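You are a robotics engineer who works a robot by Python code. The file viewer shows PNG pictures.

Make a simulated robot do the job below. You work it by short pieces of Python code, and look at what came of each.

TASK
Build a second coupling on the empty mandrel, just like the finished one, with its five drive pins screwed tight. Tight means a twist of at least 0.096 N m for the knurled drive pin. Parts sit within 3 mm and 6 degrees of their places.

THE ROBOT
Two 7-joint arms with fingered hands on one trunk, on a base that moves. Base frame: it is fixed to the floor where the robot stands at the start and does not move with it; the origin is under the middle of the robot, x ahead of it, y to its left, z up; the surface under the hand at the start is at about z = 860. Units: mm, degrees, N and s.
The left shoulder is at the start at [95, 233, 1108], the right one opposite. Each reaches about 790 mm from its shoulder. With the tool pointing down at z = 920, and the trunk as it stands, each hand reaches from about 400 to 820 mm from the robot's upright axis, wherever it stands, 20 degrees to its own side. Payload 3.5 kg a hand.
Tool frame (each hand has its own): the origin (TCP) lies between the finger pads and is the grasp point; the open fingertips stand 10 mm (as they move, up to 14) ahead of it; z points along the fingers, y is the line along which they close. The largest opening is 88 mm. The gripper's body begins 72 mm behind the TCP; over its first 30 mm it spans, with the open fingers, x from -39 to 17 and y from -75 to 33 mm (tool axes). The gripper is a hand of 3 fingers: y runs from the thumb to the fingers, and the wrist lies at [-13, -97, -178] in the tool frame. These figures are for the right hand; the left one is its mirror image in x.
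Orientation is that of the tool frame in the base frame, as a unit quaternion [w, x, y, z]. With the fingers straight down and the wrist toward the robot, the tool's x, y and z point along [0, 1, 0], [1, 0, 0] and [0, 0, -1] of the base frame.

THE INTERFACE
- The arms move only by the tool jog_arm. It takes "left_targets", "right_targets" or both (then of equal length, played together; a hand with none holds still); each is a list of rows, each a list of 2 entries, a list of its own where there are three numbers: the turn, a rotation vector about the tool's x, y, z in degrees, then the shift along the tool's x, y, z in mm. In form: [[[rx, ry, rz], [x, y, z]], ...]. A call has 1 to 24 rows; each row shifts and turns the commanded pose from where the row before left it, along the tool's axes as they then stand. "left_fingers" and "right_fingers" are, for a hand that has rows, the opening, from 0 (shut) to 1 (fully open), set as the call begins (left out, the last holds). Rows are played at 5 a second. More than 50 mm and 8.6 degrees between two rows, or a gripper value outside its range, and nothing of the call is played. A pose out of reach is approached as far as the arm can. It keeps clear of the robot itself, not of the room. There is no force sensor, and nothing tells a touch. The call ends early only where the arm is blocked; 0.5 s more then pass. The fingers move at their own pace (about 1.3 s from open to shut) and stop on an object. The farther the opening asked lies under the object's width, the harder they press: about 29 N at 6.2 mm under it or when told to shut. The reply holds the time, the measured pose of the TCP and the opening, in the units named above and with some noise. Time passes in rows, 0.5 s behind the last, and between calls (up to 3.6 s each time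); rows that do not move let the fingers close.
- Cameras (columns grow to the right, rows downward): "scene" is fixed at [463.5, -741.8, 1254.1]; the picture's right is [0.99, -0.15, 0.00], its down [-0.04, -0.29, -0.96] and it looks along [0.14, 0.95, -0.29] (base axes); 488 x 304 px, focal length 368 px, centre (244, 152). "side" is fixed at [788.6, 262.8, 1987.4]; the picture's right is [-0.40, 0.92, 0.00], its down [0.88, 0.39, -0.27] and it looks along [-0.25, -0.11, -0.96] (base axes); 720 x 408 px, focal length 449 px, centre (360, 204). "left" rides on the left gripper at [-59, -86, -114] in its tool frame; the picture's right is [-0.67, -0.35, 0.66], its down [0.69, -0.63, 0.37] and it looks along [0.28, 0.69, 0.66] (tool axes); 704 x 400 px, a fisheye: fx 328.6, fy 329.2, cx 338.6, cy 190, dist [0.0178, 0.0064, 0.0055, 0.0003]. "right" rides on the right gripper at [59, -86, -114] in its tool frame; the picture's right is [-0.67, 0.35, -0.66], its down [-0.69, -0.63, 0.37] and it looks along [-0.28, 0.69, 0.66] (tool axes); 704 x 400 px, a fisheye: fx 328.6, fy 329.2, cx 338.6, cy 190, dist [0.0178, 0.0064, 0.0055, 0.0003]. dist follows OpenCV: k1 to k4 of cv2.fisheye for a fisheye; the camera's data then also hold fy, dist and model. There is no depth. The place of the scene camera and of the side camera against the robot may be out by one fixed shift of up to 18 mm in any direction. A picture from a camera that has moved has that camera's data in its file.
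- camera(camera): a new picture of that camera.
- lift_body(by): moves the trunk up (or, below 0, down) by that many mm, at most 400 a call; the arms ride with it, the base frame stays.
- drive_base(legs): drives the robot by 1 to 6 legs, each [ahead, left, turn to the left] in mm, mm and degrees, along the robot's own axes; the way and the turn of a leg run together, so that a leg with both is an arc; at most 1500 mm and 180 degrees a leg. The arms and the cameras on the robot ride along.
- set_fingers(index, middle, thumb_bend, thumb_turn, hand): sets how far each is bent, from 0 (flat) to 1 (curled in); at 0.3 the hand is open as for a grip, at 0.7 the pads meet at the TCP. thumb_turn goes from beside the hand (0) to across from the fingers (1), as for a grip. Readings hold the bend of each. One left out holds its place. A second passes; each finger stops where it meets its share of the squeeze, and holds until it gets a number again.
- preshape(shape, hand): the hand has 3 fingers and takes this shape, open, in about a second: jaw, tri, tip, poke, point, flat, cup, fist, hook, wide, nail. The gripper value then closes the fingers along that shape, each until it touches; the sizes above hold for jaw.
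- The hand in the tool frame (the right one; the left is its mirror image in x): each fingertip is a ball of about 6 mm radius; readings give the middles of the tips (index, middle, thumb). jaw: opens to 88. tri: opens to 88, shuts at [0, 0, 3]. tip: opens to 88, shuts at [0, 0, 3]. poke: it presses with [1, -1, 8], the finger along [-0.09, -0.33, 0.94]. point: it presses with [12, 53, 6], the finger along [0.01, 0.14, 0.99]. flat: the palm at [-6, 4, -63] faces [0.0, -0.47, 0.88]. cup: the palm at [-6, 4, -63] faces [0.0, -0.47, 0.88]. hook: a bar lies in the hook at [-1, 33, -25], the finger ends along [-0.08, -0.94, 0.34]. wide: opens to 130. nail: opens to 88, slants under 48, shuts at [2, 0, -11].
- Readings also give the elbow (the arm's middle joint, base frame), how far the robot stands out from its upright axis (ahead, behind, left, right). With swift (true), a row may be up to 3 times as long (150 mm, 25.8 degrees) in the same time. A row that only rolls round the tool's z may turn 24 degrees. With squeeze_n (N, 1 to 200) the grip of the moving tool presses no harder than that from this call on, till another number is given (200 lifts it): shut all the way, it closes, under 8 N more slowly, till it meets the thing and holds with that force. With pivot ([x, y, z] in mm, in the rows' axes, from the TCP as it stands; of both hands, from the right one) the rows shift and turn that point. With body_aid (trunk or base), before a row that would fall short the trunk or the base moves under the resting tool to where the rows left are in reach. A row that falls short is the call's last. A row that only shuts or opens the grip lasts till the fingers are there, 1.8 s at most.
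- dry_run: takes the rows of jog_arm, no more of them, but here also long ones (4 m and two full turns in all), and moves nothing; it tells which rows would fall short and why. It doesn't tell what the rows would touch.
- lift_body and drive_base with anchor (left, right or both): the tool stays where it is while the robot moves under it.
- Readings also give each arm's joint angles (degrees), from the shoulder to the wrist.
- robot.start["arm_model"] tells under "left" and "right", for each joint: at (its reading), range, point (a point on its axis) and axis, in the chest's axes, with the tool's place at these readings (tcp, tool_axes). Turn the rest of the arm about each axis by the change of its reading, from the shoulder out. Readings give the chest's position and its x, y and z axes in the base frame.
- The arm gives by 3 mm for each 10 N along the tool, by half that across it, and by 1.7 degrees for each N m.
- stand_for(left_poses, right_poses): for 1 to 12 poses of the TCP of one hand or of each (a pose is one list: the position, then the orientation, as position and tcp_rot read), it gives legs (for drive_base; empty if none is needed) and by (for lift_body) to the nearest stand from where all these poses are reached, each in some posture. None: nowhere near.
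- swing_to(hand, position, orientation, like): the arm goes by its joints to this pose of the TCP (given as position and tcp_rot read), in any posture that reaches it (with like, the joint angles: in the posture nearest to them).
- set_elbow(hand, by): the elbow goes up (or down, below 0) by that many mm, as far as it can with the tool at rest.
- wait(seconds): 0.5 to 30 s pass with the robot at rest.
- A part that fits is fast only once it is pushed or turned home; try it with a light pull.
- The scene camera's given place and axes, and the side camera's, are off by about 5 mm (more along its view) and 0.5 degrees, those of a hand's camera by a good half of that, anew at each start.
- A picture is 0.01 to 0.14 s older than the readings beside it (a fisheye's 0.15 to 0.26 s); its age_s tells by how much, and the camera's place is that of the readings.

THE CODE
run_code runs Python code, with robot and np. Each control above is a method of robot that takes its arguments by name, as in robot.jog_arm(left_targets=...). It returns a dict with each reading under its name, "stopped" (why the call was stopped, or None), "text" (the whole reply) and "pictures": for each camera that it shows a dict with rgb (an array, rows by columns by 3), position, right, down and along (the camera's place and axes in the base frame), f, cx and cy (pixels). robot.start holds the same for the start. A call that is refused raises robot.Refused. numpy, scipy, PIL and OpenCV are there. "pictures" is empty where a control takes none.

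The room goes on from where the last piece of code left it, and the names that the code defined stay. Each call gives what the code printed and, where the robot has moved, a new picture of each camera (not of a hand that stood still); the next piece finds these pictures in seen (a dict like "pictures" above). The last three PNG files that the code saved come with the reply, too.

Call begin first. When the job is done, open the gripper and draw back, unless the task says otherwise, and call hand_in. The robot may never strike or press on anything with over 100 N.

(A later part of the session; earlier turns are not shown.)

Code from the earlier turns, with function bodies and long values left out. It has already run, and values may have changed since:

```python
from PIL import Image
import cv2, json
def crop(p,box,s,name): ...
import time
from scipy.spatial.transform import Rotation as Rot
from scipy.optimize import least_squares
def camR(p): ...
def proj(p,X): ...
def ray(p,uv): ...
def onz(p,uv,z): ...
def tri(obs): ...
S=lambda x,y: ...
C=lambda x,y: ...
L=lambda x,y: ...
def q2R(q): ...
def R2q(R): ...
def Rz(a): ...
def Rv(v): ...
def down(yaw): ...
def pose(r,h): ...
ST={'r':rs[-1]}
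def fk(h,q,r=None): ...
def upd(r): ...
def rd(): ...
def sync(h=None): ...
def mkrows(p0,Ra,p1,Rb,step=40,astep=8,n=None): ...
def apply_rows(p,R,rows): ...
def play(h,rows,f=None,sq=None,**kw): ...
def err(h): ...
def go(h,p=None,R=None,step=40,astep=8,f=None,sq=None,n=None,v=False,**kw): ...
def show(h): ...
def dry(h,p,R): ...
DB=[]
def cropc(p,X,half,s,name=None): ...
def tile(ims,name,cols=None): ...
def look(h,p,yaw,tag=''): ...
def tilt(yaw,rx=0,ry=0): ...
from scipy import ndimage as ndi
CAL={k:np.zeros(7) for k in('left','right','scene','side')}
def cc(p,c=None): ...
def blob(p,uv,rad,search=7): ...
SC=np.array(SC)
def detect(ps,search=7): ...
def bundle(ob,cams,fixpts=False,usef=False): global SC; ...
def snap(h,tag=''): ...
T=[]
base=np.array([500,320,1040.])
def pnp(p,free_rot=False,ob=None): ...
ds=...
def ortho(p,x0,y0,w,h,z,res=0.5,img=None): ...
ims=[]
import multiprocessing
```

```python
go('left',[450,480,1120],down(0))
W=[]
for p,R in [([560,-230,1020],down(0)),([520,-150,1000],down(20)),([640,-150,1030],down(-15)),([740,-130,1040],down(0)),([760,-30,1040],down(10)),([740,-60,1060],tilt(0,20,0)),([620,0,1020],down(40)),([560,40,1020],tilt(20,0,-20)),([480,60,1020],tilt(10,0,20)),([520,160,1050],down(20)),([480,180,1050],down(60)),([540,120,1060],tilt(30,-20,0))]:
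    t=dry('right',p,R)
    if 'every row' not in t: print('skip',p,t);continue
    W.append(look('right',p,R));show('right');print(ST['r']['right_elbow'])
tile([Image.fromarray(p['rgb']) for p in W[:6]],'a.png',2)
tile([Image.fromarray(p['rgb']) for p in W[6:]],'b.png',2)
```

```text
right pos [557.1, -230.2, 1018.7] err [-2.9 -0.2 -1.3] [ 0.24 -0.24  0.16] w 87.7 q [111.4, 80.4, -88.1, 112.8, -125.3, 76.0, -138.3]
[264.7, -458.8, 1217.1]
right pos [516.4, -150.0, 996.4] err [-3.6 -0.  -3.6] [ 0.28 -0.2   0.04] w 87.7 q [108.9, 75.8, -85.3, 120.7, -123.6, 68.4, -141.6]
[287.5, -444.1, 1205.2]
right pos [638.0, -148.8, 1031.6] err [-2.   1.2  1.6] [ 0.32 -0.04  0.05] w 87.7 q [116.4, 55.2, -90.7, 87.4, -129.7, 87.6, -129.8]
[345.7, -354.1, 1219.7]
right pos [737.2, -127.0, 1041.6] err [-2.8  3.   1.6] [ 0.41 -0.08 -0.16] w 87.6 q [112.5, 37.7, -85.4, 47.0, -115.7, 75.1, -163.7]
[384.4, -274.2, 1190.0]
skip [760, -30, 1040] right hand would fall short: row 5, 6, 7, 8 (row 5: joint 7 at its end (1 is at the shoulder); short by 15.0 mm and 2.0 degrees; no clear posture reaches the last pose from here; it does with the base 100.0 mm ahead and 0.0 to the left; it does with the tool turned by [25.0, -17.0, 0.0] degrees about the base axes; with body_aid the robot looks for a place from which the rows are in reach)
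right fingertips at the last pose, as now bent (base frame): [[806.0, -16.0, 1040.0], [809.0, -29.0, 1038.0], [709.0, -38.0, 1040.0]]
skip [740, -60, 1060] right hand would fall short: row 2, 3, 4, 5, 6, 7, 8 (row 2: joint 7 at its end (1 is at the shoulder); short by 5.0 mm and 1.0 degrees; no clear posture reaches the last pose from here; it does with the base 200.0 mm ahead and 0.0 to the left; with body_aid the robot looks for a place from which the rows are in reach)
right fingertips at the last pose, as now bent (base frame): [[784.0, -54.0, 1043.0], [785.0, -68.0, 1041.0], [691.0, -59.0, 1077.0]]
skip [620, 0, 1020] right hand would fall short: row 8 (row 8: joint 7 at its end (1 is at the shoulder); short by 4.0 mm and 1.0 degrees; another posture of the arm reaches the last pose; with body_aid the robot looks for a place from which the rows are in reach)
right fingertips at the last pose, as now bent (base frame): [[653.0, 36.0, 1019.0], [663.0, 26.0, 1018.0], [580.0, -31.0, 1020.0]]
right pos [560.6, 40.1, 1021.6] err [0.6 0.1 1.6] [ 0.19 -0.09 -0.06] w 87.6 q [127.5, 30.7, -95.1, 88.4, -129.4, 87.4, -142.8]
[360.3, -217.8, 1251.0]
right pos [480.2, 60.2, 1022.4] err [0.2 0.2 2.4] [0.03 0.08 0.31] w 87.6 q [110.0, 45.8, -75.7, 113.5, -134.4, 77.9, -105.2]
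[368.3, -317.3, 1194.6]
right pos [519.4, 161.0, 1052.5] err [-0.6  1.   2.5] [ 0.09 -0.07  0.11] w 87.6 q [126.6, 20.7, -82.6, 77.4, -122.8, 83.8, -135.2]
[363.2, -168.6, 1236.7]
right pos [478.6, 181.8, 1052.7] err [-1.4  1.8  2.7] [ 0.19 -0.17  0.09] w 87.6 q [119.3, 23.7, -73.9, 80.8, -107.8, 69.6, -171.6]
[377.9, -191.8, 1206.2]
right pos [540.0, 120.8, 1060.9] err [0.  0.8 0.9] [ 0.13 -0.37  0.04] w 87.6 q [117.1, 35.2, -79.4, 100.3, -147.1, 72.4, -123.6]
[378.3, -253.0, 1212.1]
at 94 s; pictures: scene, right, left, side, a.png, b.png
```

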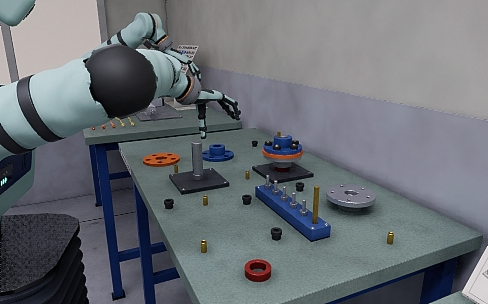

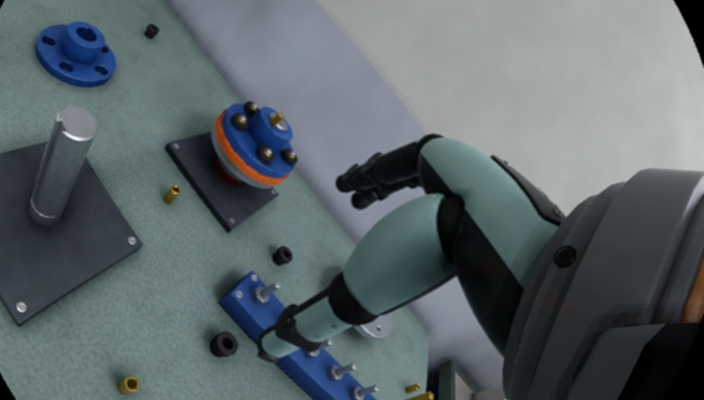

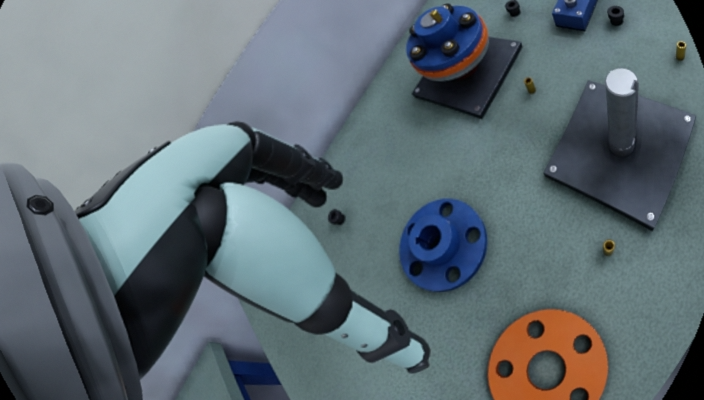

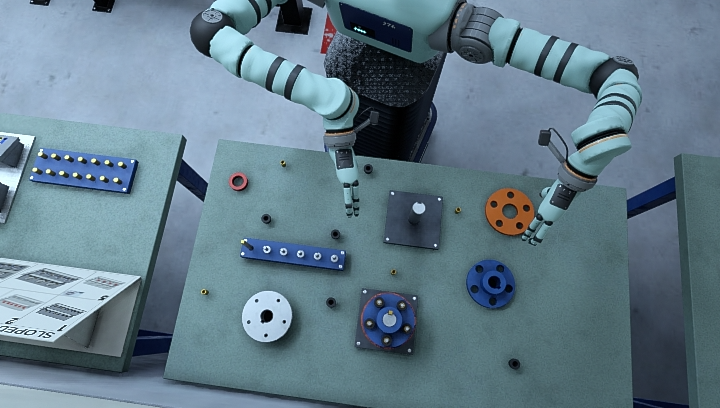

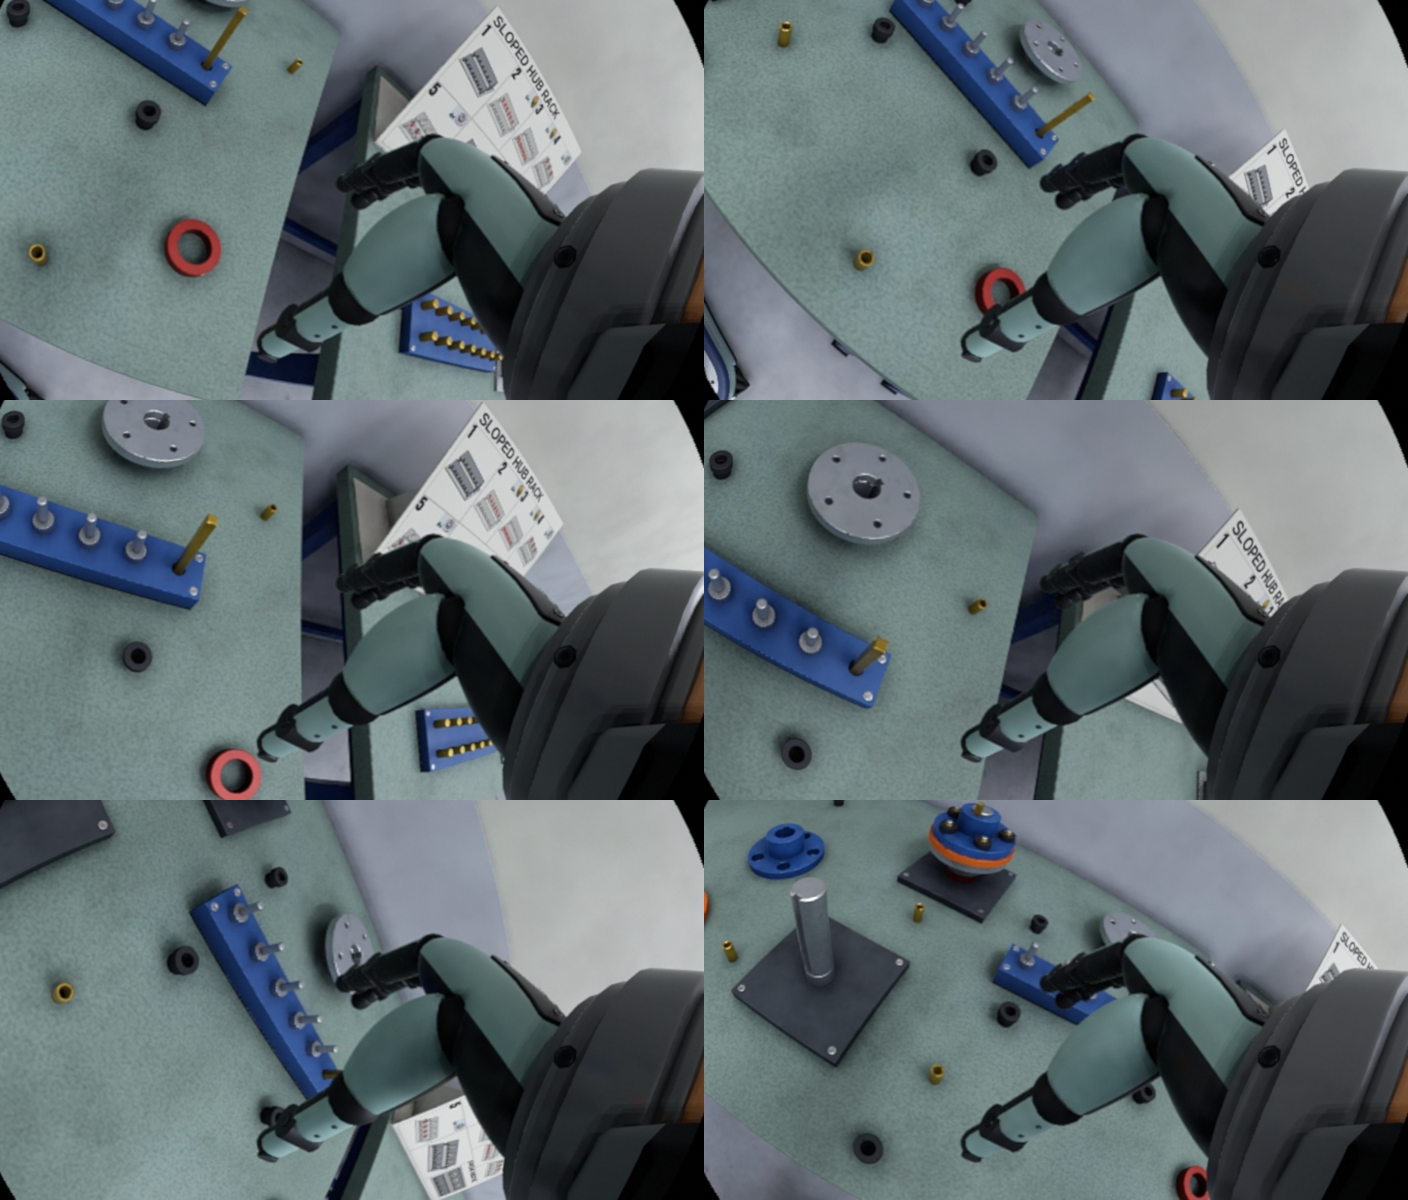

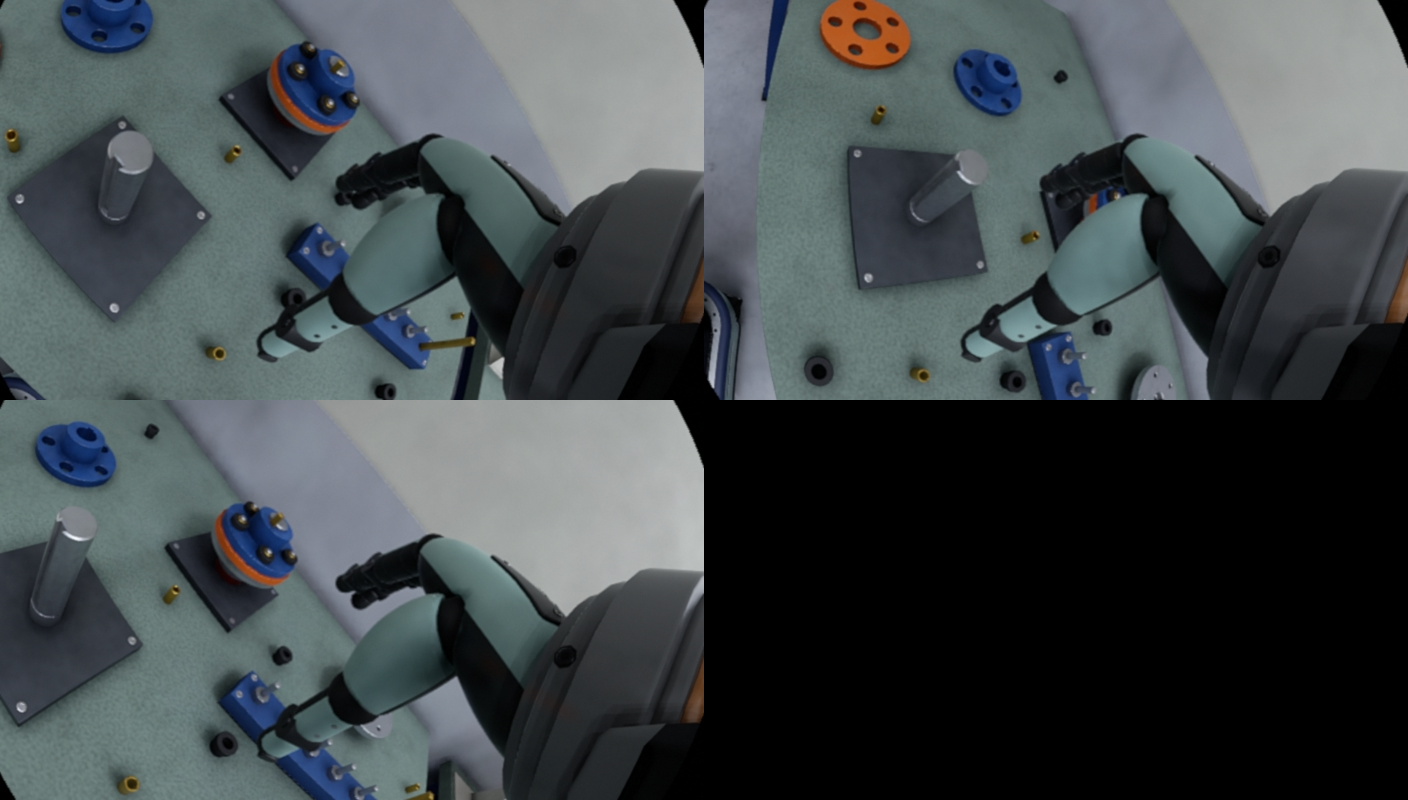

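```python
import scipy.sparse as sp, scipy.sparse.linalg as spl
ob=detect(W,8);e=bundle(ob,['right'],fixpts=True);print(len(ob),np.median(np.hypot(*e.T)),CAL['right'])
ZT=862.;GX0,GY0,GW,GH,RES=280.,-320.,1400,2100,0.5
def setpose(p,pos,R):
    q=dict(p);q['position']=np.array(pos);q['right'],q['down'],q['along']=R;return q
def pert(q,x): return setpose(q,q['position']+x[:3],camR(q)@Rv(x[3:6]).T)
def cur(p): return setpose(p,*p['est']) if 'est' in p else cc(p)
def tmask(p):
    a=ndi.gaussian_filter(p['rgb'].astype(np.float32),(1,1,0));r,g,b=a[...,0],a[...,1],a[...,2];s=a.sum(2)+1
    m=((g-r)/s>0.018)&((g-r)/s<0.085)&((g-b)/s>-0.006)&((g-b)/s<0.06)&(s>130)
    l=np.log(s);hp=np.abs(l-ndi.gaussian_filter(l,3));m&=hp<0.06
    m[:2]=0;m[-2:]=0;m[:,:2]=0;m[:,-2:]=0
    return ndi.binary_erosion(m,iterations=2)
def prep(p,q,rng=330):
    c=q['position'];i0=int(np.clip((c[0]-rng-GX0)/RES,0,GW-50));i1=int(np.clip((c[0]+rng-GX0)/RES,i0+50,GW));j0=int(np.clip((c[1]-rng-GY0)/RES,0,GH-50));j1=int(np.clip((c[1]+rng-GY0)/RES,j0+50,GH))
    st=8;ii=np.arange(i0,i1+st,st);jj=np.arange(j0,j1+st,st);X,Y=np.meshgrid(GX0+ii*RES,GY0+jj*RES)
    uv=proj(q,np.c_[X.ravel(),Y.ravel(),np.full(X.size,ZT)]).reshape(len(jj),len(ii),2)
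    def up(a):
        w=(np.arange(i1-i0)%st/st).astype(np.float32);k=np.arange(i1-i0)//st;a=a.astype(np.float32);a=a[:,k]*(1-w)+a[:,k+1]*w
        w=(np.arange(j1-j0)%st/st).astype(np.float32)[:,None];k=np.arange(j1-j0)//st;return a[k]*(1-w)+a[k+1]*w
    U,Vv=up(uv[...,0]),up(uv[...,1]);D=up(np.sqrt((X-c[0])**2+(Y-c[1])**2+(ZT-c[2])**2))
    m=cv2.remap(tmask(p).astype(np.uint8),U,Vv,cv2.INTER_NEAREST).astype(np.float32)
    eff=D*np.sqrt(D/(c[2]-ZT));m*=eff<520
    g=cv2.remap(np.log(p['rgb'].astype(np.float32).sum(2)+3),U,Vv,cv2.INTER_CUBIC)
    G=lambda a,s:cv2.GaussianBlur(a,(0,0),s)
    hp=(G(g*m,1.2)/(G(m,1.2)+1e-4)-G(g*m,6)/(G(m,6)+1e-4))*m
    return dict(hp=np.clip(hp,-.06,.06),m=m,i0=i0,j0=j0,eff=eff)
def win(o,i,j,h,key='hp'):
    a=o[key];i-=o['i0'];j-=o['j0']
    if i-h<0 or j-h<0 or i+h>=a.shape[1] or j+h>=a.shape[0]:return None
    return a[j-h:j+h+1,i-h:i+h+1]
def match(tpl,w):
    r=cv2.matchTemplate(w,tpl,cv2.TM_CCOEFF_NORMED);j,i=np.unravel_index(r.argmax(),r.shape)
    if i in(0,r.shape[1]-1) or j in(0,r.shape[0]-1):return None,0
    f=lambda a,b,c:0.5*(a-c)/(a-2*b+c-1e-9)
    return np.array([i+f(*r[j,i-1:i+2])-r.shape[1]//2,j+f(*r[j-1:j+2,i])-r.shape[0]//2]),r[j,i]
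HP=22
def tracks(ps,search,thr=.55):
    Q=[cur(p) for p in ps];O=[prep(p,q) for p,q in zip(ps,Q)];pts=[];obs=[]
    for j in range(50,GH-50,45):
        for i in range(50,GW-50,45):
            c=[]
            for k,o in enumerate(O):
                m=win(o,i,j,HP,'m')
                if m is not None and m.mean()>.9 and win(o,i,j,HP).std()>.004 and win(o,i,j,HP+search) is not None:c.append((win(o,i,j,0,'eff')[0,0],k))
            if len(c)<2:continue
            c.sort();best=[]
            for _,k0 in c[:2]:
                tpl=win(O[k0],i,j,HP);l=[(k0,np.zeros(2))]
                for _,k in c:
                    if k==k0:continue
                    d,s=match(tpl,win(O[k],i,j,HP+search))
                    if s>thr:l.append((k,d))
                if len(l)>len(best):best=l
                if len(l)>len(c)*.6:break
            if len(best)<2:continue
            X=np.array([GX0+i*RES,GY0+j*RES,ZT])
            for k,d in best:obs.append((k,len(pts),proj(Q[k],X+np.r_[d*RES,0])[0]))
            pts.append(X)
    return np.array(pts),obs
KEY=DB[:17]+[T[12]]+W
t=time.time();pts,obs=tracks(KEY,14);print(time.time()-t,len(pts),len(obs),np.bincount([o[0] for o in obs]))
```

```text
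32 0.6904294388476208 [-0.52 -0.05 -0.15  3.05 -2.52 -4.43  0.  ]
3.8216521739959717 276 865 [  0   0   0   0   0   1   2   2   4   2   1   7   2   8   4   0   0   3  93 123 110  72 105 100  97  72  57]
at 94 s; pictures: none, as the robot has not moved
```

```python
for p,(u,v) in ((DB[4],(560,300)),(DB[6],(640,330)),(DB[0],(560,100)),(DB[15],(640,250)),(W[0],(100,300)),(W[4],(100,300)),(DB[4],(280,250)),(W[4],(400,260))):
    a=p['rgb'][v-8:v+8,u-8:u+8].reshape(-1,3).mean(0);s=a.sum();print(a,(a[1]-a[0])/s,(a[1]-a[2])/s)
def tmask(p):
    a=ndi.gaussian_filter(p['rgb'].astype(np.float32),(1,1,0));r,g,b=a[...,0],a[...,1],a[...,2];s=a.sum(2)+1
    m=((g-r)/s>0.018)&((g-r)/s<0.095)&((g-b)/s>-0.025)&((g-b)/s<0.06)&(s>130)
    l=np.log(s);hp=np.abs(l-ndi.gaussian_filter(l,3));m&=hp<0.06
    m[:2]=0;m[-2:]=0;m[:,:2]=0;m[:,-2:]=0
    return ndi.binary_erosion(m,iterations=2)
t=time.time();pts,obs=tracks(KEY,14);print(time.time()-t,len(pts),len(obs),np.bincount([o[0] for o in obs]))
```

```text
[118.76 143.91 146.64] 0.061459178317507274 -0.006670802118623849
[107.42 130.16 132.34] 0.06146844211660102 -0.005913473215134268
[ 99.29 120.85 125.87] 0.06229467481005656 -0.014518113774145113
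[102.23 123.09 125.62] 0.05943900267141585 -0.007235084594835263
[116.22 138.29 137.02] 0.05634983188833794 0.003232532849118536
[116.93 136.86 134.56] 0.0513202233063421 0.0059146004124126135
[118.47 155.79 163.5 ] 0.08524517021371525 -0.017623700530941862
[54.21 74.64 75.87] 0.09977293976225457 -0.005991337365719628
4.904591083526611 463 2701 [ 93  87  98 116 127 114 108  81 102  96  48 156  97  91 109  90  72 119  93 125 113  87 108 101 123  90  57]
at 94 s; pictures: none, as the robot has not moved
```

```python
def ba(ps,pts,obs,sobs,iters=6,usef=False):
    global ZT,SC
    n=len(ps);cams=['left','right'];est=[cur(p) for p in ps];pts=pts.copy();SC=SC.copy()
    oC=6*n;oZ=oC+14;oS=oZ+1;oP=oS+3*len(SC);N=oP+2*len(pts)
    by=[[o for o in obs if o[0]==k] for k in range(n)];sb=[[o for o in sobs if o[0] is p] for p in ps]
    for it in range(iters):
        I=[];J=[];Vv=[];rr=[];row=0;E=[];ES=[];PE=[]
        def add(rows,cols,vals):
            I.append(np.ravel(rows));J.append(np.ravel(cols));Vv.append(np.ravel(vals))
        for k,p in enumerate(ps):
            ci=cams.index(p['cam']);c=CAL[p['cam']];q=dict(est[k]);q['f']=p['f']*(1+c[6]/100);q['fy']=p['fy']*(1+c[6]/100)
            for kind,lst in(('t',by[k]),('s',sb[k])):
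                if not lst:continue
                ids=np.array([o[1] for o in lst]);uv=np.array([o[2] for o in lst]);X=(pts if kind=='t' else SC)[ids]
                if kind=='t':X[:,2]=ZT
                f0=proj(q,X);e=f0-uv;sg=.12 if kind=='t' else .25;w=1/sg/np.sqrt(1+(np.hypot(*e.T)/(max(2*sg,2./(it+1)**2)))**2);w=np.c_[w,w];(E if kind=='t' else ES).append(e)
                rows=row+np.arange(e.size);row+=e.size;rr.append((e*w).ravel())
                for a in range(6):
                    x=np.zeros(6);x[a]=1e-3;add(rows,np.full(e.size,6*k+a),(proj(pert(q,x),X)-f0)/1e-3*w)
                add(rows,np.full(e.size,oC+7*ci+6),(f0-[p['cx'],p['cy']])/100*w)
                for a in range(3):
                    x=np.zeros(3);x[a]=1e-3;d=(proj(q,X+x)-f0)/1e-3*w
                    col=(oS+3*ids+a) if kind=='s' else (np.full(len(ids),oZ) if a==2 else oP+2*ids+a)
                    add(rows,np.repeat(col,2),d)
            def pr(qq,c):
                z=cc(p,c);return np.r_[qq['position']-z['position'],Rot.from_matrix(camR(qq).T@camR(z)).as_rotvec(degrees=True)]
            w=1/np.array([.6]*3+[.08]*3);f0=pr(q,c);PE.append(f0);rows=row+np.arange(6);row+=6;rr.append(f0*w)
            for a in range(6):
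                x=np.zeros(7);x[a]=1e-3;add(rows,np.full(6,6*k+a),(pr(pert(q,x),c)-f0)/1e-3*w);add(rows,np.full(6,oC+7*ci+a),(pr(q,c+x)-f0)/1e-3*w)
        for ci,cn in enumerate(cams):
            w=1/np.array([.5]*3+[5]*3+[1 if usef else 1e-4]);rr.append(CAL[cn]*w);add(row+np.arange(7),oC+7*ci+np.arange(7),w);row+=7
        A=sp.csr_matrix((np.concatenate(Vv),(np.concatenate(I),np.concatenate(J))),shape=(row,N));r=np.concatenate(rr)
        H=(A.T@A+1e-6*sp.eye(N)).tocsc();dx=-spl.spsolve(H,A.T@r)
        est=[pert(q,dx[6*k:6*k+6]) for k,q in enumerate(est)]
        for ci,cn in enumerate(cams):CAL[cn]=CAL[cn]+dx[oC+7*ci:oC+7*ci+7]
        ZT+=dx[oZ];SC+=dx[oS:oP].reshape(-1,3);pts[:,:2]+=dx[oP:].reshape(-1,2)
    for p,q in zip(ps,est):p['est']=(q['position'],camR(q))
    E=np.vstack(E);PE=np.array(PE);cov=np.linalg.inv(H.toarray());sd=np.sqrt(np.diag(cov))
    print('tex med',np.median(np.hypot(*E.T)),'screw',np.median(np.hypot(*np.vstack(ES).T)),'ZT',ZT,sd[oZ],'\n',CAL['left'],sd[oC:oC+7],'\n',CAL['right'],sd[oC+7:oC+14],'\nprior rms',PE.std(0))
    return PE
def detect(ps,search=7):
    ob=[]
    for p in ps:
        q=cur(p)
        for k,X in enumerate(SC):
            uv=proj(q,X)[0];rad=3.2*330/np.linalg.norm(X-q['position'])
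            b=blob(p,uv,rad,search)
            if b is not None: ob.append((p,k,b))
    return ob
PE=ba(KEY,pts,obs,detect(KEY,4))
pts,obs=tracks(KEY,6);print(len(pts),len(obs))
PE=ba(KEY,pts,obs,detect(KEY,3));print(PE);print(SC)
```

```text
tex med 0.05291647870046182 screw 0.1397816236805815 ZT 858.9352919505153 0.5531650719073777 
 [ 0.12 -0.07 -0.04 -1.66  1.05  9.89 -0.  ] [0.03 0.02 0.03 0.41 0.31 0.43 0.  ] 
 [-0.35  0.1  -0.17  1.46 -1.77 -3.84  0.  ] [0.04 0.03 0.04 0.46 0.38 0.45 0.  ] 
prior rms [0.64 0.56 0.56 0.05 0.06 0.06]
463 2759
tex med 0.05043025927046104 screw 0.14165440309287125 ZT 858.9403334440789 0.5526449380541776 
 [ 0.11 -0.07 -0.03 -1.65  1.01  9.87 -0.  ] [0.03 0.02 0.03 0.41 0.31 0.43 0.  ] 
 [-0.35  0.1  -0.17  1.46 -1.73 -3.85  0.  ] [0.04 0.03 0.04 0.46 0.38 0.45 0.  ] 
prior rms [0.64 0.55 0.55 0.05 0.06 0.06]
[[-0.06 -0.65 -0.17 -0.12  0.09  0.07]
 [ 0.45  0.8  -0.14 -0.01 -0.02 -0.05]
 [-0.28  1.21  0.33  0.05 -0.01  0.01]
 [ 0.4   0.12  0.49  0.04  0.01  0.08]
 [-0.5   0.85  0.79  0.02  0.06 -0.06]
 [-0.37  0.06 -1.09  0.03  0.08  0.08]
 [ 0.52 -0.66  0.37 -0.02  0.1  -0.02]
 [ 0.05 -0.01  0.52  0.    0.05 -0.02]
 [-0.35  0.09 -0.13  0.03 -0.04  0.05]
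 [-1.11  0.27 -0.01 -0.    0.05 -0.08]
 [ 0.4  -0.1  -0.69 -0.02  0.05  0.12]
 [-0.02  0.23  0.11  0.06 -0.06 -0.01]
 [ 1.04 -0.68 -0.63  0.02 -0.01 -0.07]
 [ 0.61  0.69  0.31  0.03 -0.1  -0.11]
 [-1.26 -0.09  0.31 -0.02 -0.07 -0.12]
 [ 0.28 -0.35 -0.24 -0.02 -0.03  0.02]
 [-0.35 -0.54  0.07 -0.02 -0.03 -0.06]
 [ 0.25  0.3   0.66 -0.04  0.01  0.04]
 [ 0.28  0.52  0.74  0.14 -0.01  0.08]
 [-0.85 -0.01 -0.48 -0.03  0.01 -0.02]
 [ 1.24 -0.51 -0.51 -0.    0.07 -0.  ]
 [-0.67 -0.39  0.92 -0.03  0.08  0.04]
 [ 0.59  0.56 -0.44  0.04 -0.    0.02]
 [ 0.88 -1.15  0.37 -0.04 -0.07 -0.05]
 [ 0.03  0.26  0.12  0.    0.03 -0.02]
 [-0.12 -0.6  -1.33  0.12 -0.09 -0.04]
 [-1.11 -0.21 -0.28 -0.06  0.04 -0.06]]
[[561.47 224.79 871.63]
 [444.39 190.71 871.58]
 [527.49 341.81 871.64]
 [410.41 307.76 871.37]
 [704.85 224.93 871.71]
 [670.99 341.93 871.7 ]
 [673.84 146.35 887.72]
 [641.03 136.76 887.45]]
at 94 s; pictures: none, as the robot has not moved
```

```python
MOS=np.zeros((GH,GW),np.float32);MW=np.zeros((GH,GW),np.float32)
def addmos(p):
    o=prep(p,cur(p));h,w=o['hp'].shape
    sd=np.sqrt(cv2.GaussianBlur(o['hp']**2,(0,0),6)/(cv2.GaussianBlur(o['m'],(0,0),6)+1e-3))
    wt=o['m']*(250/o['eff'])**4*(sd>.004)
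    MOS[o['j0']:o['j0']+h,o['i0']:o['i0']+w]+=o['hp']*wt;MW[o['j0']:o['j0']+h,o['i0']:o['i0']+w]+=wt
for p in KEY:addmos(p)
def mkM():
    global M
    M=dict(hp=MOS/(MW+1e-6),m=(MW>.03).astype(np.float32),i0=0,j0=0)
mkM()
def loc(p,search=12,v=False,prior=(1.0,.12),q0=None):
    q=q0 or cc(p);qp=q;n=0
    for it,se in enumerate((search,4)):
        o=prep(p,q);X=[];uv=[]
        for j in range(o['j0']+40,o['j0']+o['m'].shape[0]-40,34):
            for i in range(o['i0']+40,o['i0']+o['m'].shape[1]-40,34):
                if not o['m'][j-o['j0'],i-o['i0']]:continue
                m=win(o,i,j,HP,'m');mm=win(M,i,j,HP,'m');w=win(M,i,j,HP+se)
                if m is None or w is None or m.mean()<.85 or mm.mean()<.85:continue
                d,s=match(win(o,i,j,HP),w)
                if s>.55:
                    x=np.array([GX0+i*RES,GY0+j*RES,ZT]);X.append(x+np.r_[d*RES,0]);uv.append(x)
        n=len(X)
        if n<6: print('LOC FAILED',n);p['n']=n;p.pop('est',None);return cc(p)
        X=np.array(X);uv=proj(q,np.array(uv));w=1/np.array([prior[0]]*3+[prior[1]]*3)
        fun=lambda x:np.r_[((proj(pert(qp,x),X)-uv)/.12).ravel(),x*w]
        s=least_squares(fun,np.zeros(6),loss='soft_l1');s=least_squares(fun,s.x,loss='cauchy',f_scale=2);q=pert(qp,s.x)
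    p['est']=(q['position'],camR(q));p['n']=n;p['med']=np.median(np.abs(s.fun[:-6]))*.12
    if v:print('loc n',n,'med',round(p['med'],3),'corr',s.x)
    return q
# mount in tool frame
MT={}
for h,ps in(('left',[p for p in DB if p['cam']=='left']),('right',W)):
    Rs=Rot.from_matrix(np.array([p['tR'].T@camR(cc(p)).T for p in ps])).mean().as_matrix()
    Rn=Rot.from_matrix(np.array([p['tR'].T@camR(p).T for p in ps])).mean().as_matrix()
    nom=np.array([-59 if h=='left' else 59,-86,-114.]);emp=np.array([p['tR'].T@(p['position']-p['tp']) for p in ps])
    print(h,emp.mean(0),emp.std(0))
    MT[h]=(nom+Rn@CAL[h][3:6],Rs)
def tcp(p):
    q=cur(p);t,Rm=MT[p['cam']];R=camR(q).T@Rm.T;return q['position']-R@t,R
def toolcam(p):
    t,Rm=MT[p['cam']];return setpose(p,t,Rm.T)
for p,d in zip(T,ds):
    t=time.time();loc(p);a,R=tcp(p)
    print(d,a-base-d,Rot.from_matrix(R@down(0).T).as_rotvec(degrees=True),'fk',fk('left',p['r']['left_joint angles'],p['r'])[0]-a,'rep',p['tp']-a,p['n'],round(time.time()-t,2))
from PIL import ImageDraw
def overlay(p,q,curves,ctr,half,s):
    u,v=proj(q,ctr)[0] if len(ctr)==3 else ctr
    u=int(round(u));v=int(round(v));im=cropc(p,(u,v),half,s);d=ImageDraw.Draw(im)
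    for k,c in enumerate(curves):
        uv=(proj(q,c)-[u-half,v-half]+.5)*s
        col=['red','lime','yellow','cyan','magenta'][k%5]
        for x,y in uv:d.ellipse((x-1,y-1,x+1,y+1),fill=col)
    return im
def ball(q,c,r):
    a=np.array(c)-q['position'];a=a/np.linalg.norm(a);e1=np.cross(a,[.3,.1,1]);e1/=np.linalg.norm(e1);e2=np.cross(a,e1);t=np.linspace(0,2*np.pi,24,endpoint=False)[:,None]
    return c+r*(e1*np.cos(t)+e2*np.sin(t))
ims=[]
for p in(T[0],W[0]):
    q=toolcam(p);ft=np.array(p['r'][p['cam']+'_fingertips'])
    ims+=[overlay(p,q,[ball(q,c,6) for c in ft],c0,40,8) for c0 in(ft[0],ft[2])]
tile(ims,'a.png',2)
```

```text
left [ -58.28  -85.69 -115.19] [0.81 0.71 1.02]
right [  58.89  -84.87 -114.06] [0.61 0.99 0.91]
(0, 0, 0) [-1.47  0.48  2.06] [ 0.05 -0.15 -0.25] fk [-4.43 -1.37  2.26] rep [-0.83  0.22 -0.26] 210 0.34
(0, 0, 0) [-1.7   0.77  2.11] [ 0.03 -0.17 -0.25] fk [-4.04 -1.71  2.24] rep [-0.1  -1.67 -1.41] 209 0.33
(2, 0, 0) [-1.47  0.64  3.22] [ 0.03 -0.17 -0.25] fk [-3.85 -2.19  2.82] rep [-1.23 -0.64 -0.82] 208 0.3
(4, 0, 0) [-1.3   0.47  3.32] [ 0.02 -0.18 -0.25] fk [-4.13 -1.77  2.19] rep [-1.7  -0.77 -0.42] 208 0.3
(2, 0, 0) [-0.72 -0.72  2.88] [ 0.03 -0.18 -0.25] fk [-3.62 -1.6   2.74] rep [-0.28 -0.38 -0.98] 208 0.31
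(0, 0, 0) [-0.45 -0.25  2.95] [ 0.03 -0.16 -0.25] fk [-3.79 -1.57  2.27] rep [ 0.05 -1.05 -1.15] 209 0.31
(0, 2, 0) [-1.61 -0.82  2.27] [ 0.03 -0.16 -0.25] fk [-3.75 -0.98  1.98] rep [-0.99 -0.48 -0.47] 209 0.31
(0, 0, 0) [-1.69 -0.57  3.4 ] [ 0.03 -0.17 -0.25] fk [-3.96 -1.51  1.86] rep [-0.41 -1.03 -0.5 ] 208 0.31
(0, 0, 2) [-1.45 -0.46  2.57] [ 0.04 -0.17 -0.25] fk [-3.81 -1.43  2.28] rep [ 0.15 -0.74 -1.47] 211 0.31
(0, 0, 4) [-1.17 -1.11  3.47] [ 0.03 -0.16 -0.25] fk [-4.07 -1.78  2.19] rep [-0.03  0.01  0.43] 209 0.31
(0, 0, 2) [-0.82 -0.86  3.14] [ 0.04 -0.17 -0.25] fk [-3.69 -1.58  2.63] rep [ 0.22 -0.64 -1.34] 209 0.32
(0, 0, 0) [-1.6  -0.57  2.25] [ 0.03 -0.17 -0.25] fk [-3.59 -1.58  2.86] rep [-0.7  -0.63 -2.35] 209 0.32
(0, 0, 40) [-1.27  0.58  2.65] [ 0.03 -0.16 -0.25] fk [-4.38 -1.84  1.78] rep [-0.43  0.02 -0.55] 221 0.32
(0, 0, 0) [-0.99  0.44  4.5 ] [ 0.02 -0.18 -0.24] fk [-3.79 -1.84  2.13] rep [ 0.39  0.06 -1.5 ] 209 0.31
(40, 0, 0) [-1.73  0.73  2.1 ] [ 0.   -0.15 -0.26] fk [-3.79 -1.34  2.27] rep [ 0.53 -0.53 -2.5 ] 181 0.31
(0, 0, 0) [-1.56  1.06  5.41] [ 0.03 -0.16 -0.24] fk [-4.19 -1.15  1.86] rep [-0.14 -0.16 -1.81] 209 0.31
(0, 40, 0) [-0.78 -0.28  3.97] [ 0.01 -0.18 -0.26] fk [-3.85 -1.81  2.52] rep [-0.22  0.38  0.13] 213 0.32
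(0, 0, 0) [ 0.08 -2.17  3.86] [ 0.02 -0.17 -0.25] fk [-2.32 -1.6   2.96] rep [-0.08 -1.33 -0.16] 207 0.31
at 94 s; pictures: a.png
```

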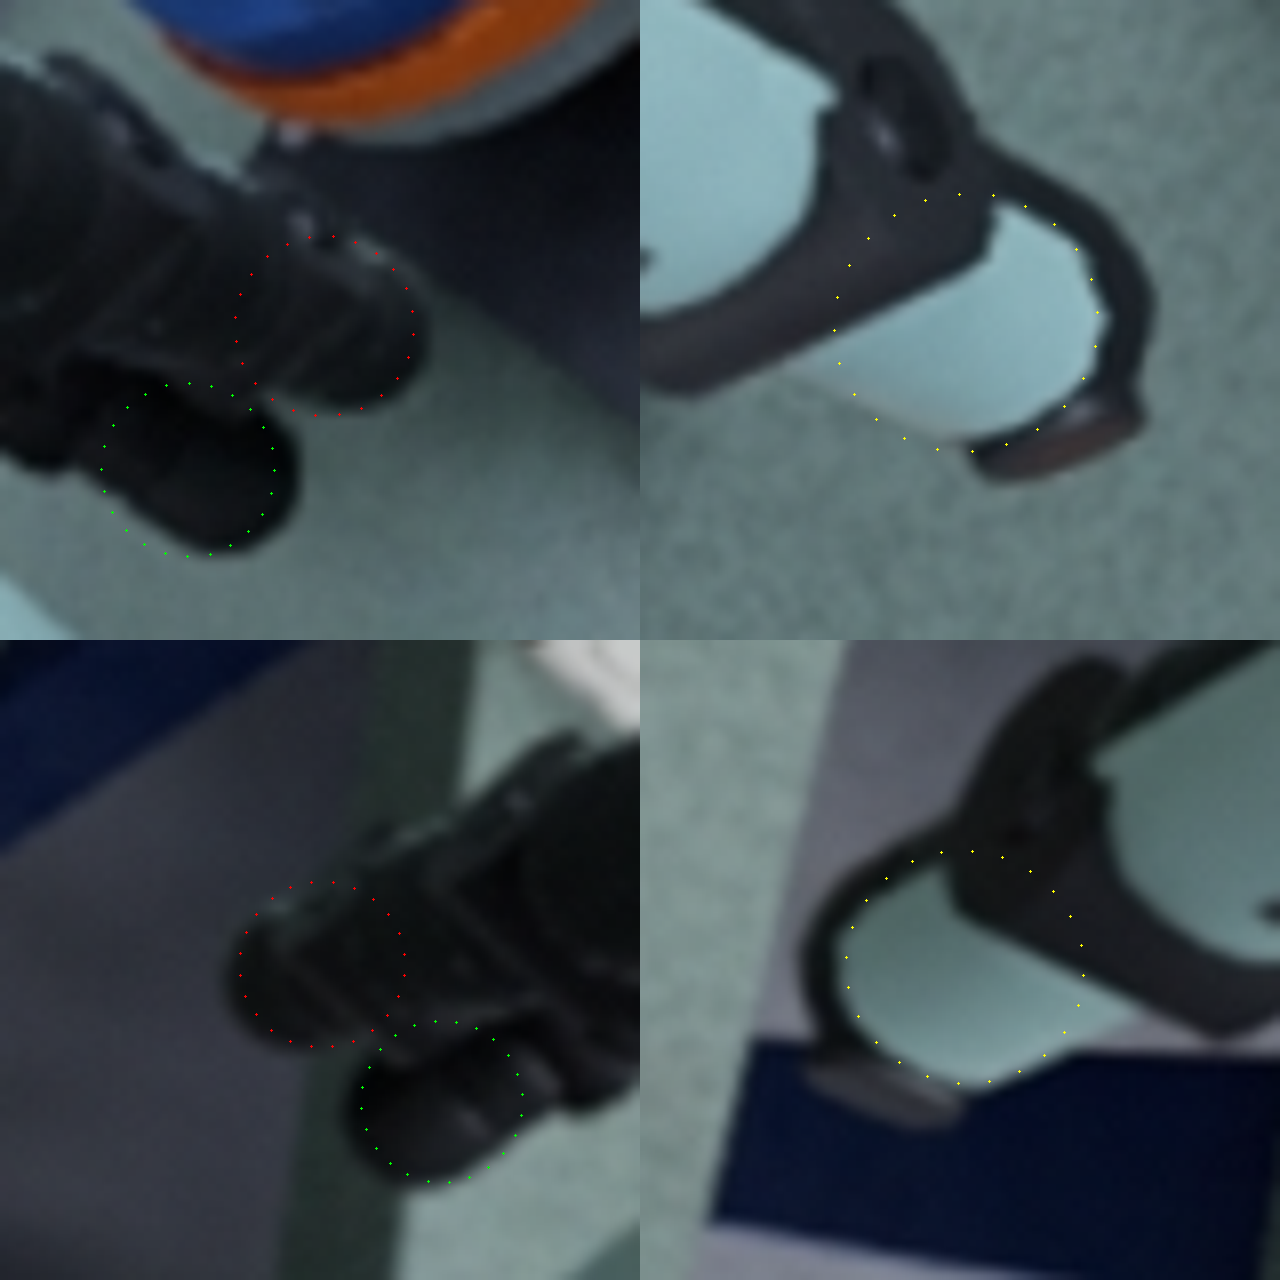

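```python
def circ(c,r,n=48,R=None,a0=0,a1=360):
    t=np.radians(np.linspace(a0,a1,n,endpoint=False));P_=np.c_[r*np.cos(t),r*np.sin(t),0*t]
    return np.array(c)+(P_ if R is None else P_@R.T)
def fimg(p):
    if 'fl' not in p:p['fl']=cv2.GaussianBlur(p['rgb'].astype(np.float32),(0,0),.5)
    return p['fl']
def edges(p,uv,nrm,se,thr=6,pol=0):
    s=np.arange(-se-.5,se+.51,.25);pp=(uv[:,None]+s[None,:,None]*nrm[:,None]).astype(np.float32)
    tg=np.c_[-nrm[:,1],nrm[:,0]].astype(np.float32)[:,None]
    a=sum(np.stack([ndi.map_coordinates(fimg(p)[...,c],[(pp+k*tg)[...,1],(pp+k*tg)[...,0]],order=1,mode='nearest') for c in range(3)],-1) for k in(-.8,0,.8))/3
    dd=(a[:,4:]-a[:,:-4]);g=np.linalg.norm(dd,axis=2) if pol==0 else np.clip(pol*dd.sum(2)/1.73,0,None);g=ndi.gaussian_filter1d(g,1.2,axis=1,mode='nearest');s=s[2:-2]
    k=g.argmax(1);ok=(k>0)&(k<len(s)-1)&(g.max(1)>thr);k=np.clip(k,1,len(s)-2);i=np.arange(len(uv))
    off=s[k]+.25*.5*(g[i,k-1]-g[i,k+1])/(g[i,k-1]-2*g[i,k]+g[i,k+1]-1e-9)
    H,Wd=p['rgb'].shape[:2];ok&=(uv[:,0]>3)&(uv[:,0]<Wd-4)&(uv[:,1]>3)&(uv[:,1]<H-4)
    return off,ok
def fitm(model,x0,views,ses=(4,2.5,1.5,1.2),sig=None,thr=6,v=True,camf=cur):
    # model(x,q)-> list of (points Nx3, closed/open tangent via second array) ; returns x
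    x=np.array(x0,float);x0=x.copy();sig=np.full(len(x),20.) if sig is None else np.array(sig,float);Q=[camf(p) for p in views]
    def ev(x,q):
        cs=model(x,q);return np.vstack([c[0] for c in cs]),np.vstack([c[1] for c in cs]),np.concatenate([np.full(len(c[0]),c[2] if len(c)>2 else 0) for c in cs]),np.concatenate([c[3] if len(c)>3 else np.ones(len(c[0]),bool) for c in cs])
    for se in ses:
        D=[]
        for p,q in zip(views,Q):
            X,Nn,pol,vis=ev(x,q);uv=proj(q,X);tg=proj(q,X+.05*Nn)-uv;tg/=np.linalg.norm(tg,axis=1)[:,None]+1e-12;nr=np.c_[-tg[:,1],tg[:,0]]
            off=np.zeros(len(X));ok=np.zeros(len(X),bool)
            for pl in set(pol):
                m=pol==pl;off[m],ok[m]=edges(p,uv[m],nr[m],se,thr,pl)
            ok&=vis;D.append((q,ok,(uv+off[:,None]*nr)[ok],nr[ok]))
        fun=lambda x:np.concatenate([((proj(q,ev(x,q)[0][ok])-t)*nr).sum(1) for q,ok,t,nr in D]+[(x-x0)/sig*.25])
        s=least_squares(fun,x,loss='cauchy',f_scale=max(.25,se/6));x=s.x
    e=s.fun[:-len(x)]
    if v:
        try: sd=np.sqrt(np.diag(np.linalg.inv(s.jac.T@s.jac)))*.3
        except Exception: sd=0
        print('fit',x,'n',len(e),'med',round(float(np.median(np.abs(e))),2),'sd',sd)
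    return x
def CC(c,r,n=48,R=None,pol=0,q=None,side=0):
    # pol=+1: brighter outside (camera above the circle); side=+1 near half only, -1 far half only
    X=circ(c,r,n,R);rad=(X-np.array(c))/r;ax=np.array([0,0,1.]) if R is None else R[:,2];tg=np.cross(ax,rad);vis=np.ones(n,bool)
    if side: 
        d=q['position']-X;d/=np.linalg.norm(d,axis=1)[:,None];vis=side*(rad*d).sum(1)>0.03
    return X,tg,pol,vis
def fitc(x0,views,side=0,pol=0,n=48,**k): return fitm(lambda x,q:[CC(x[:3],x[3],n,None,pol,q,side)],x0,views,**k)
def ovs(views,curves,ctr,half,s,name,cols=3): tile([overlay(p,cur(p),curves,ctr,half,s) for p in views],name,cols)
MV=[DB[i] for i in(6,7,8,9,10,11,12,13)]+W[5:9]
x=fitc([486,266,975,14.5],MV,side=-1,pol=-1,ses=(8,5,3,2,1.2));MAND=x
ovs(MV,[circ(x[:3],x[3])],x[:3],40,5,'a.png',4)
print(SC[:4].mean(0))
```

```text
fit [486.15 266.51 980.63  14.13] n 263 med 0.21 sd [0.05 0.03 0.08 0.05]
[485.94 266.27 871.56]
at 94 s; pictures: a.png
```

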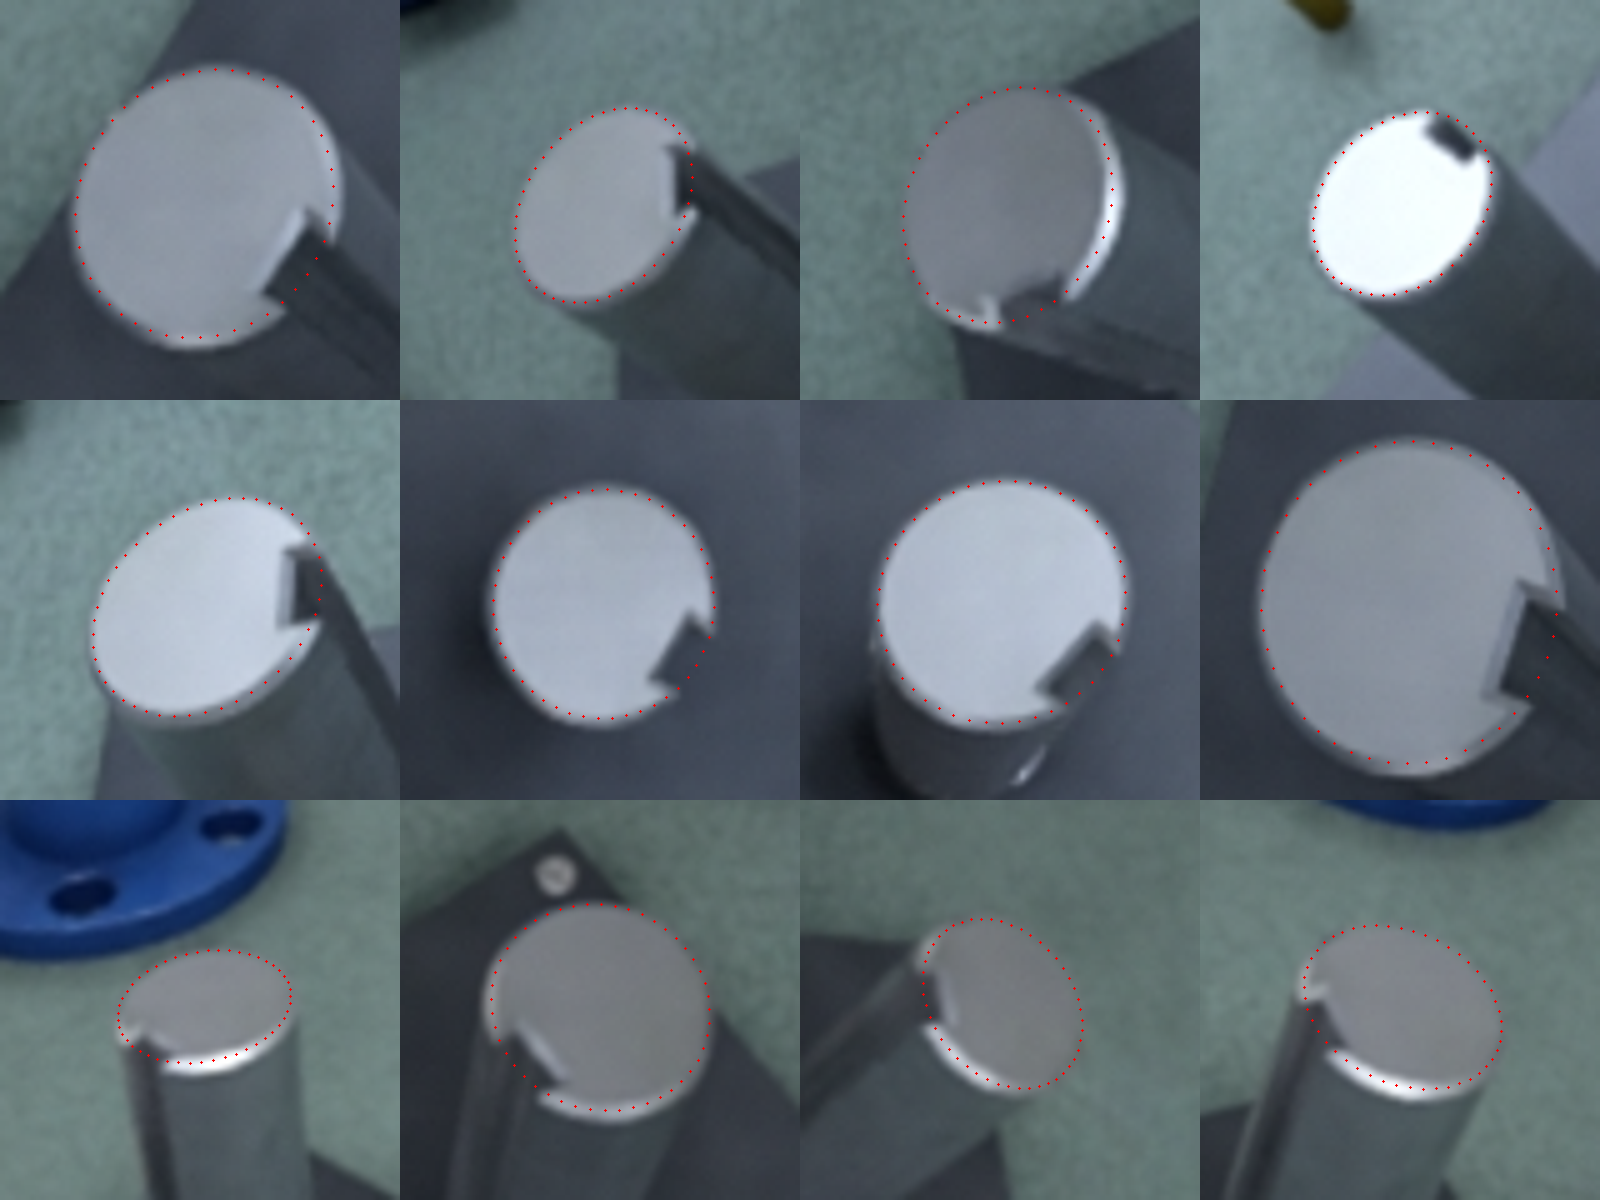

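```python
MC=np.array([486.0,266.3]);KA=np.degrees(np.arctan2(*(SC[0]-SC[1]+SC[2]-SC[3])[[1,0]]))+180;print('keyway',KA)
def pol2(r,a): return np.array([r*np.cos(np.radians(a)),r*np.sin(np.radians(a)),0])
# orange
OV=[DB[14],DB[16],W[7]];print(onz(cur(DB[16]),(536,243),869),[onz(cur(DB[16]),uv,869) for uv in[(564,188),(597,253),(539,306),(480,268),(497,201)]])
c=onz(cur(DB[16]),(536,243),869);h=onz(cur(DB[16]),(564,188),869)-c
def disc(x,q): # cx cy z Rout Rin pcr rh ang
    c=x[:3];return [CC(c,x[3],60,q=q,side=-1),CC(c,x[4],36,q=q,side=1)]+[CC(c+pol2(x[5],x[7]+72*k),x[6],20,q=q,side=1) for k in range(5)]
ORG=fitm(disc,[c[0],c[1],869,62,19,np.linalg.norm(h),9,np.degrees(np.arctan2(h[1],h[0]))],OV,ses=(6,4,2.5,1.5))
cv=lambda m,x:[c[0] for c in m(x,cur(DB[0]))]
ovs(OV[:2],cv(disc,ORG)+[circ([*ORG[:2],ZT],ORG[3])],ORG[:3],95,4,'a.png',2)
# blue
BV=[DB[14],DB[15],DB[13],W[7],W[8]]
c=onz(cur(DB[15]),(517,175),897);h=onz(cur(DB[15]),(555,243),871)-c;print(c,h)
def blue(x,q): # cx cy zf Rout zt Rboss Rbore pcr rh ang
    c=x[:3];t=np.r_[x[:2],x[4]];return [CC(c,x[3],60,q=q,side=-1),CC(t,x[5],40,q=q),CC(t,x[6],30,q=q)]+[CC(c+pol2(x[7],x[9]+72*k),x[8],20,q=q,side=1) for k in range(5)]
BLU=fitm(blue,[c[0],c[1],871,59,897,28,15.5,42,10,np.degrees(np.arctan2(h[1],h[0]))],BV,ses=(6,4,2.5,1.5),thr=4)
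ovs(BV[:2],cv(blue,BLU)+[circ([*BLU[:2],ZT],BLU[3])],BLU[:3],85,5,'b.png',2)
# ring
RV=[W[0],W[2],W[1]];c=onz(cur(W[0]),(193,246),875);print(c)
def ring(x,q): return [CC(x[:3],x[3],40,q=q,side=-1),CC(x[:3],x[4],30,q=q),CC([x[0],x[1],ZT+.5],x[3],40,q=q,side=1)]
RNG=fitm(ring,[c[0],c[1],875,24,15.5],RV[:2],ses=(5,3,2,1.5))
ovs(RV,cv(ring,RNG),RNG[:3],40,6,'c.png',3)
```

```text
keyway 196.22277283170754
[366.03 486.44 869.  ] [array([365.3 , 442.54, 869.  ]), array([324.4 , 473.93, 869.  ]), array([341.97, 522.08, 869.  ]), array([393.87, 521.  , 869.  ]), array([408.48, 471.34, 869.  ])]
fit [367.1  486.22 869.28  61.67  20.46  43.92   9.46 -91.74] n 273 med 0.09 sd [0.03 0.03 0.1  0.05 0.06 0.05 0.04 0.05]
[562.43 498.99 897.  ] [-45.13  11.19 -26.  ]
fit [561.35 501.56 870.88  58.49 898.3   27.92  15.01  43.98  10.   168.45] n 671 med 0.18 sd [0.04 0.04 0.11 0.06 0.08 0.05 0.05 0.06 0.06 0.07]
[ 574.56 -192.92  875.  ]
fit [ 576.03 -194.17  873.28   23.83   15.26] n 126 med 0.1 sd [0.06 0.06 0.21 0.06 0.05]
at 94 s; pictures: a.png, b.png, c.png
```

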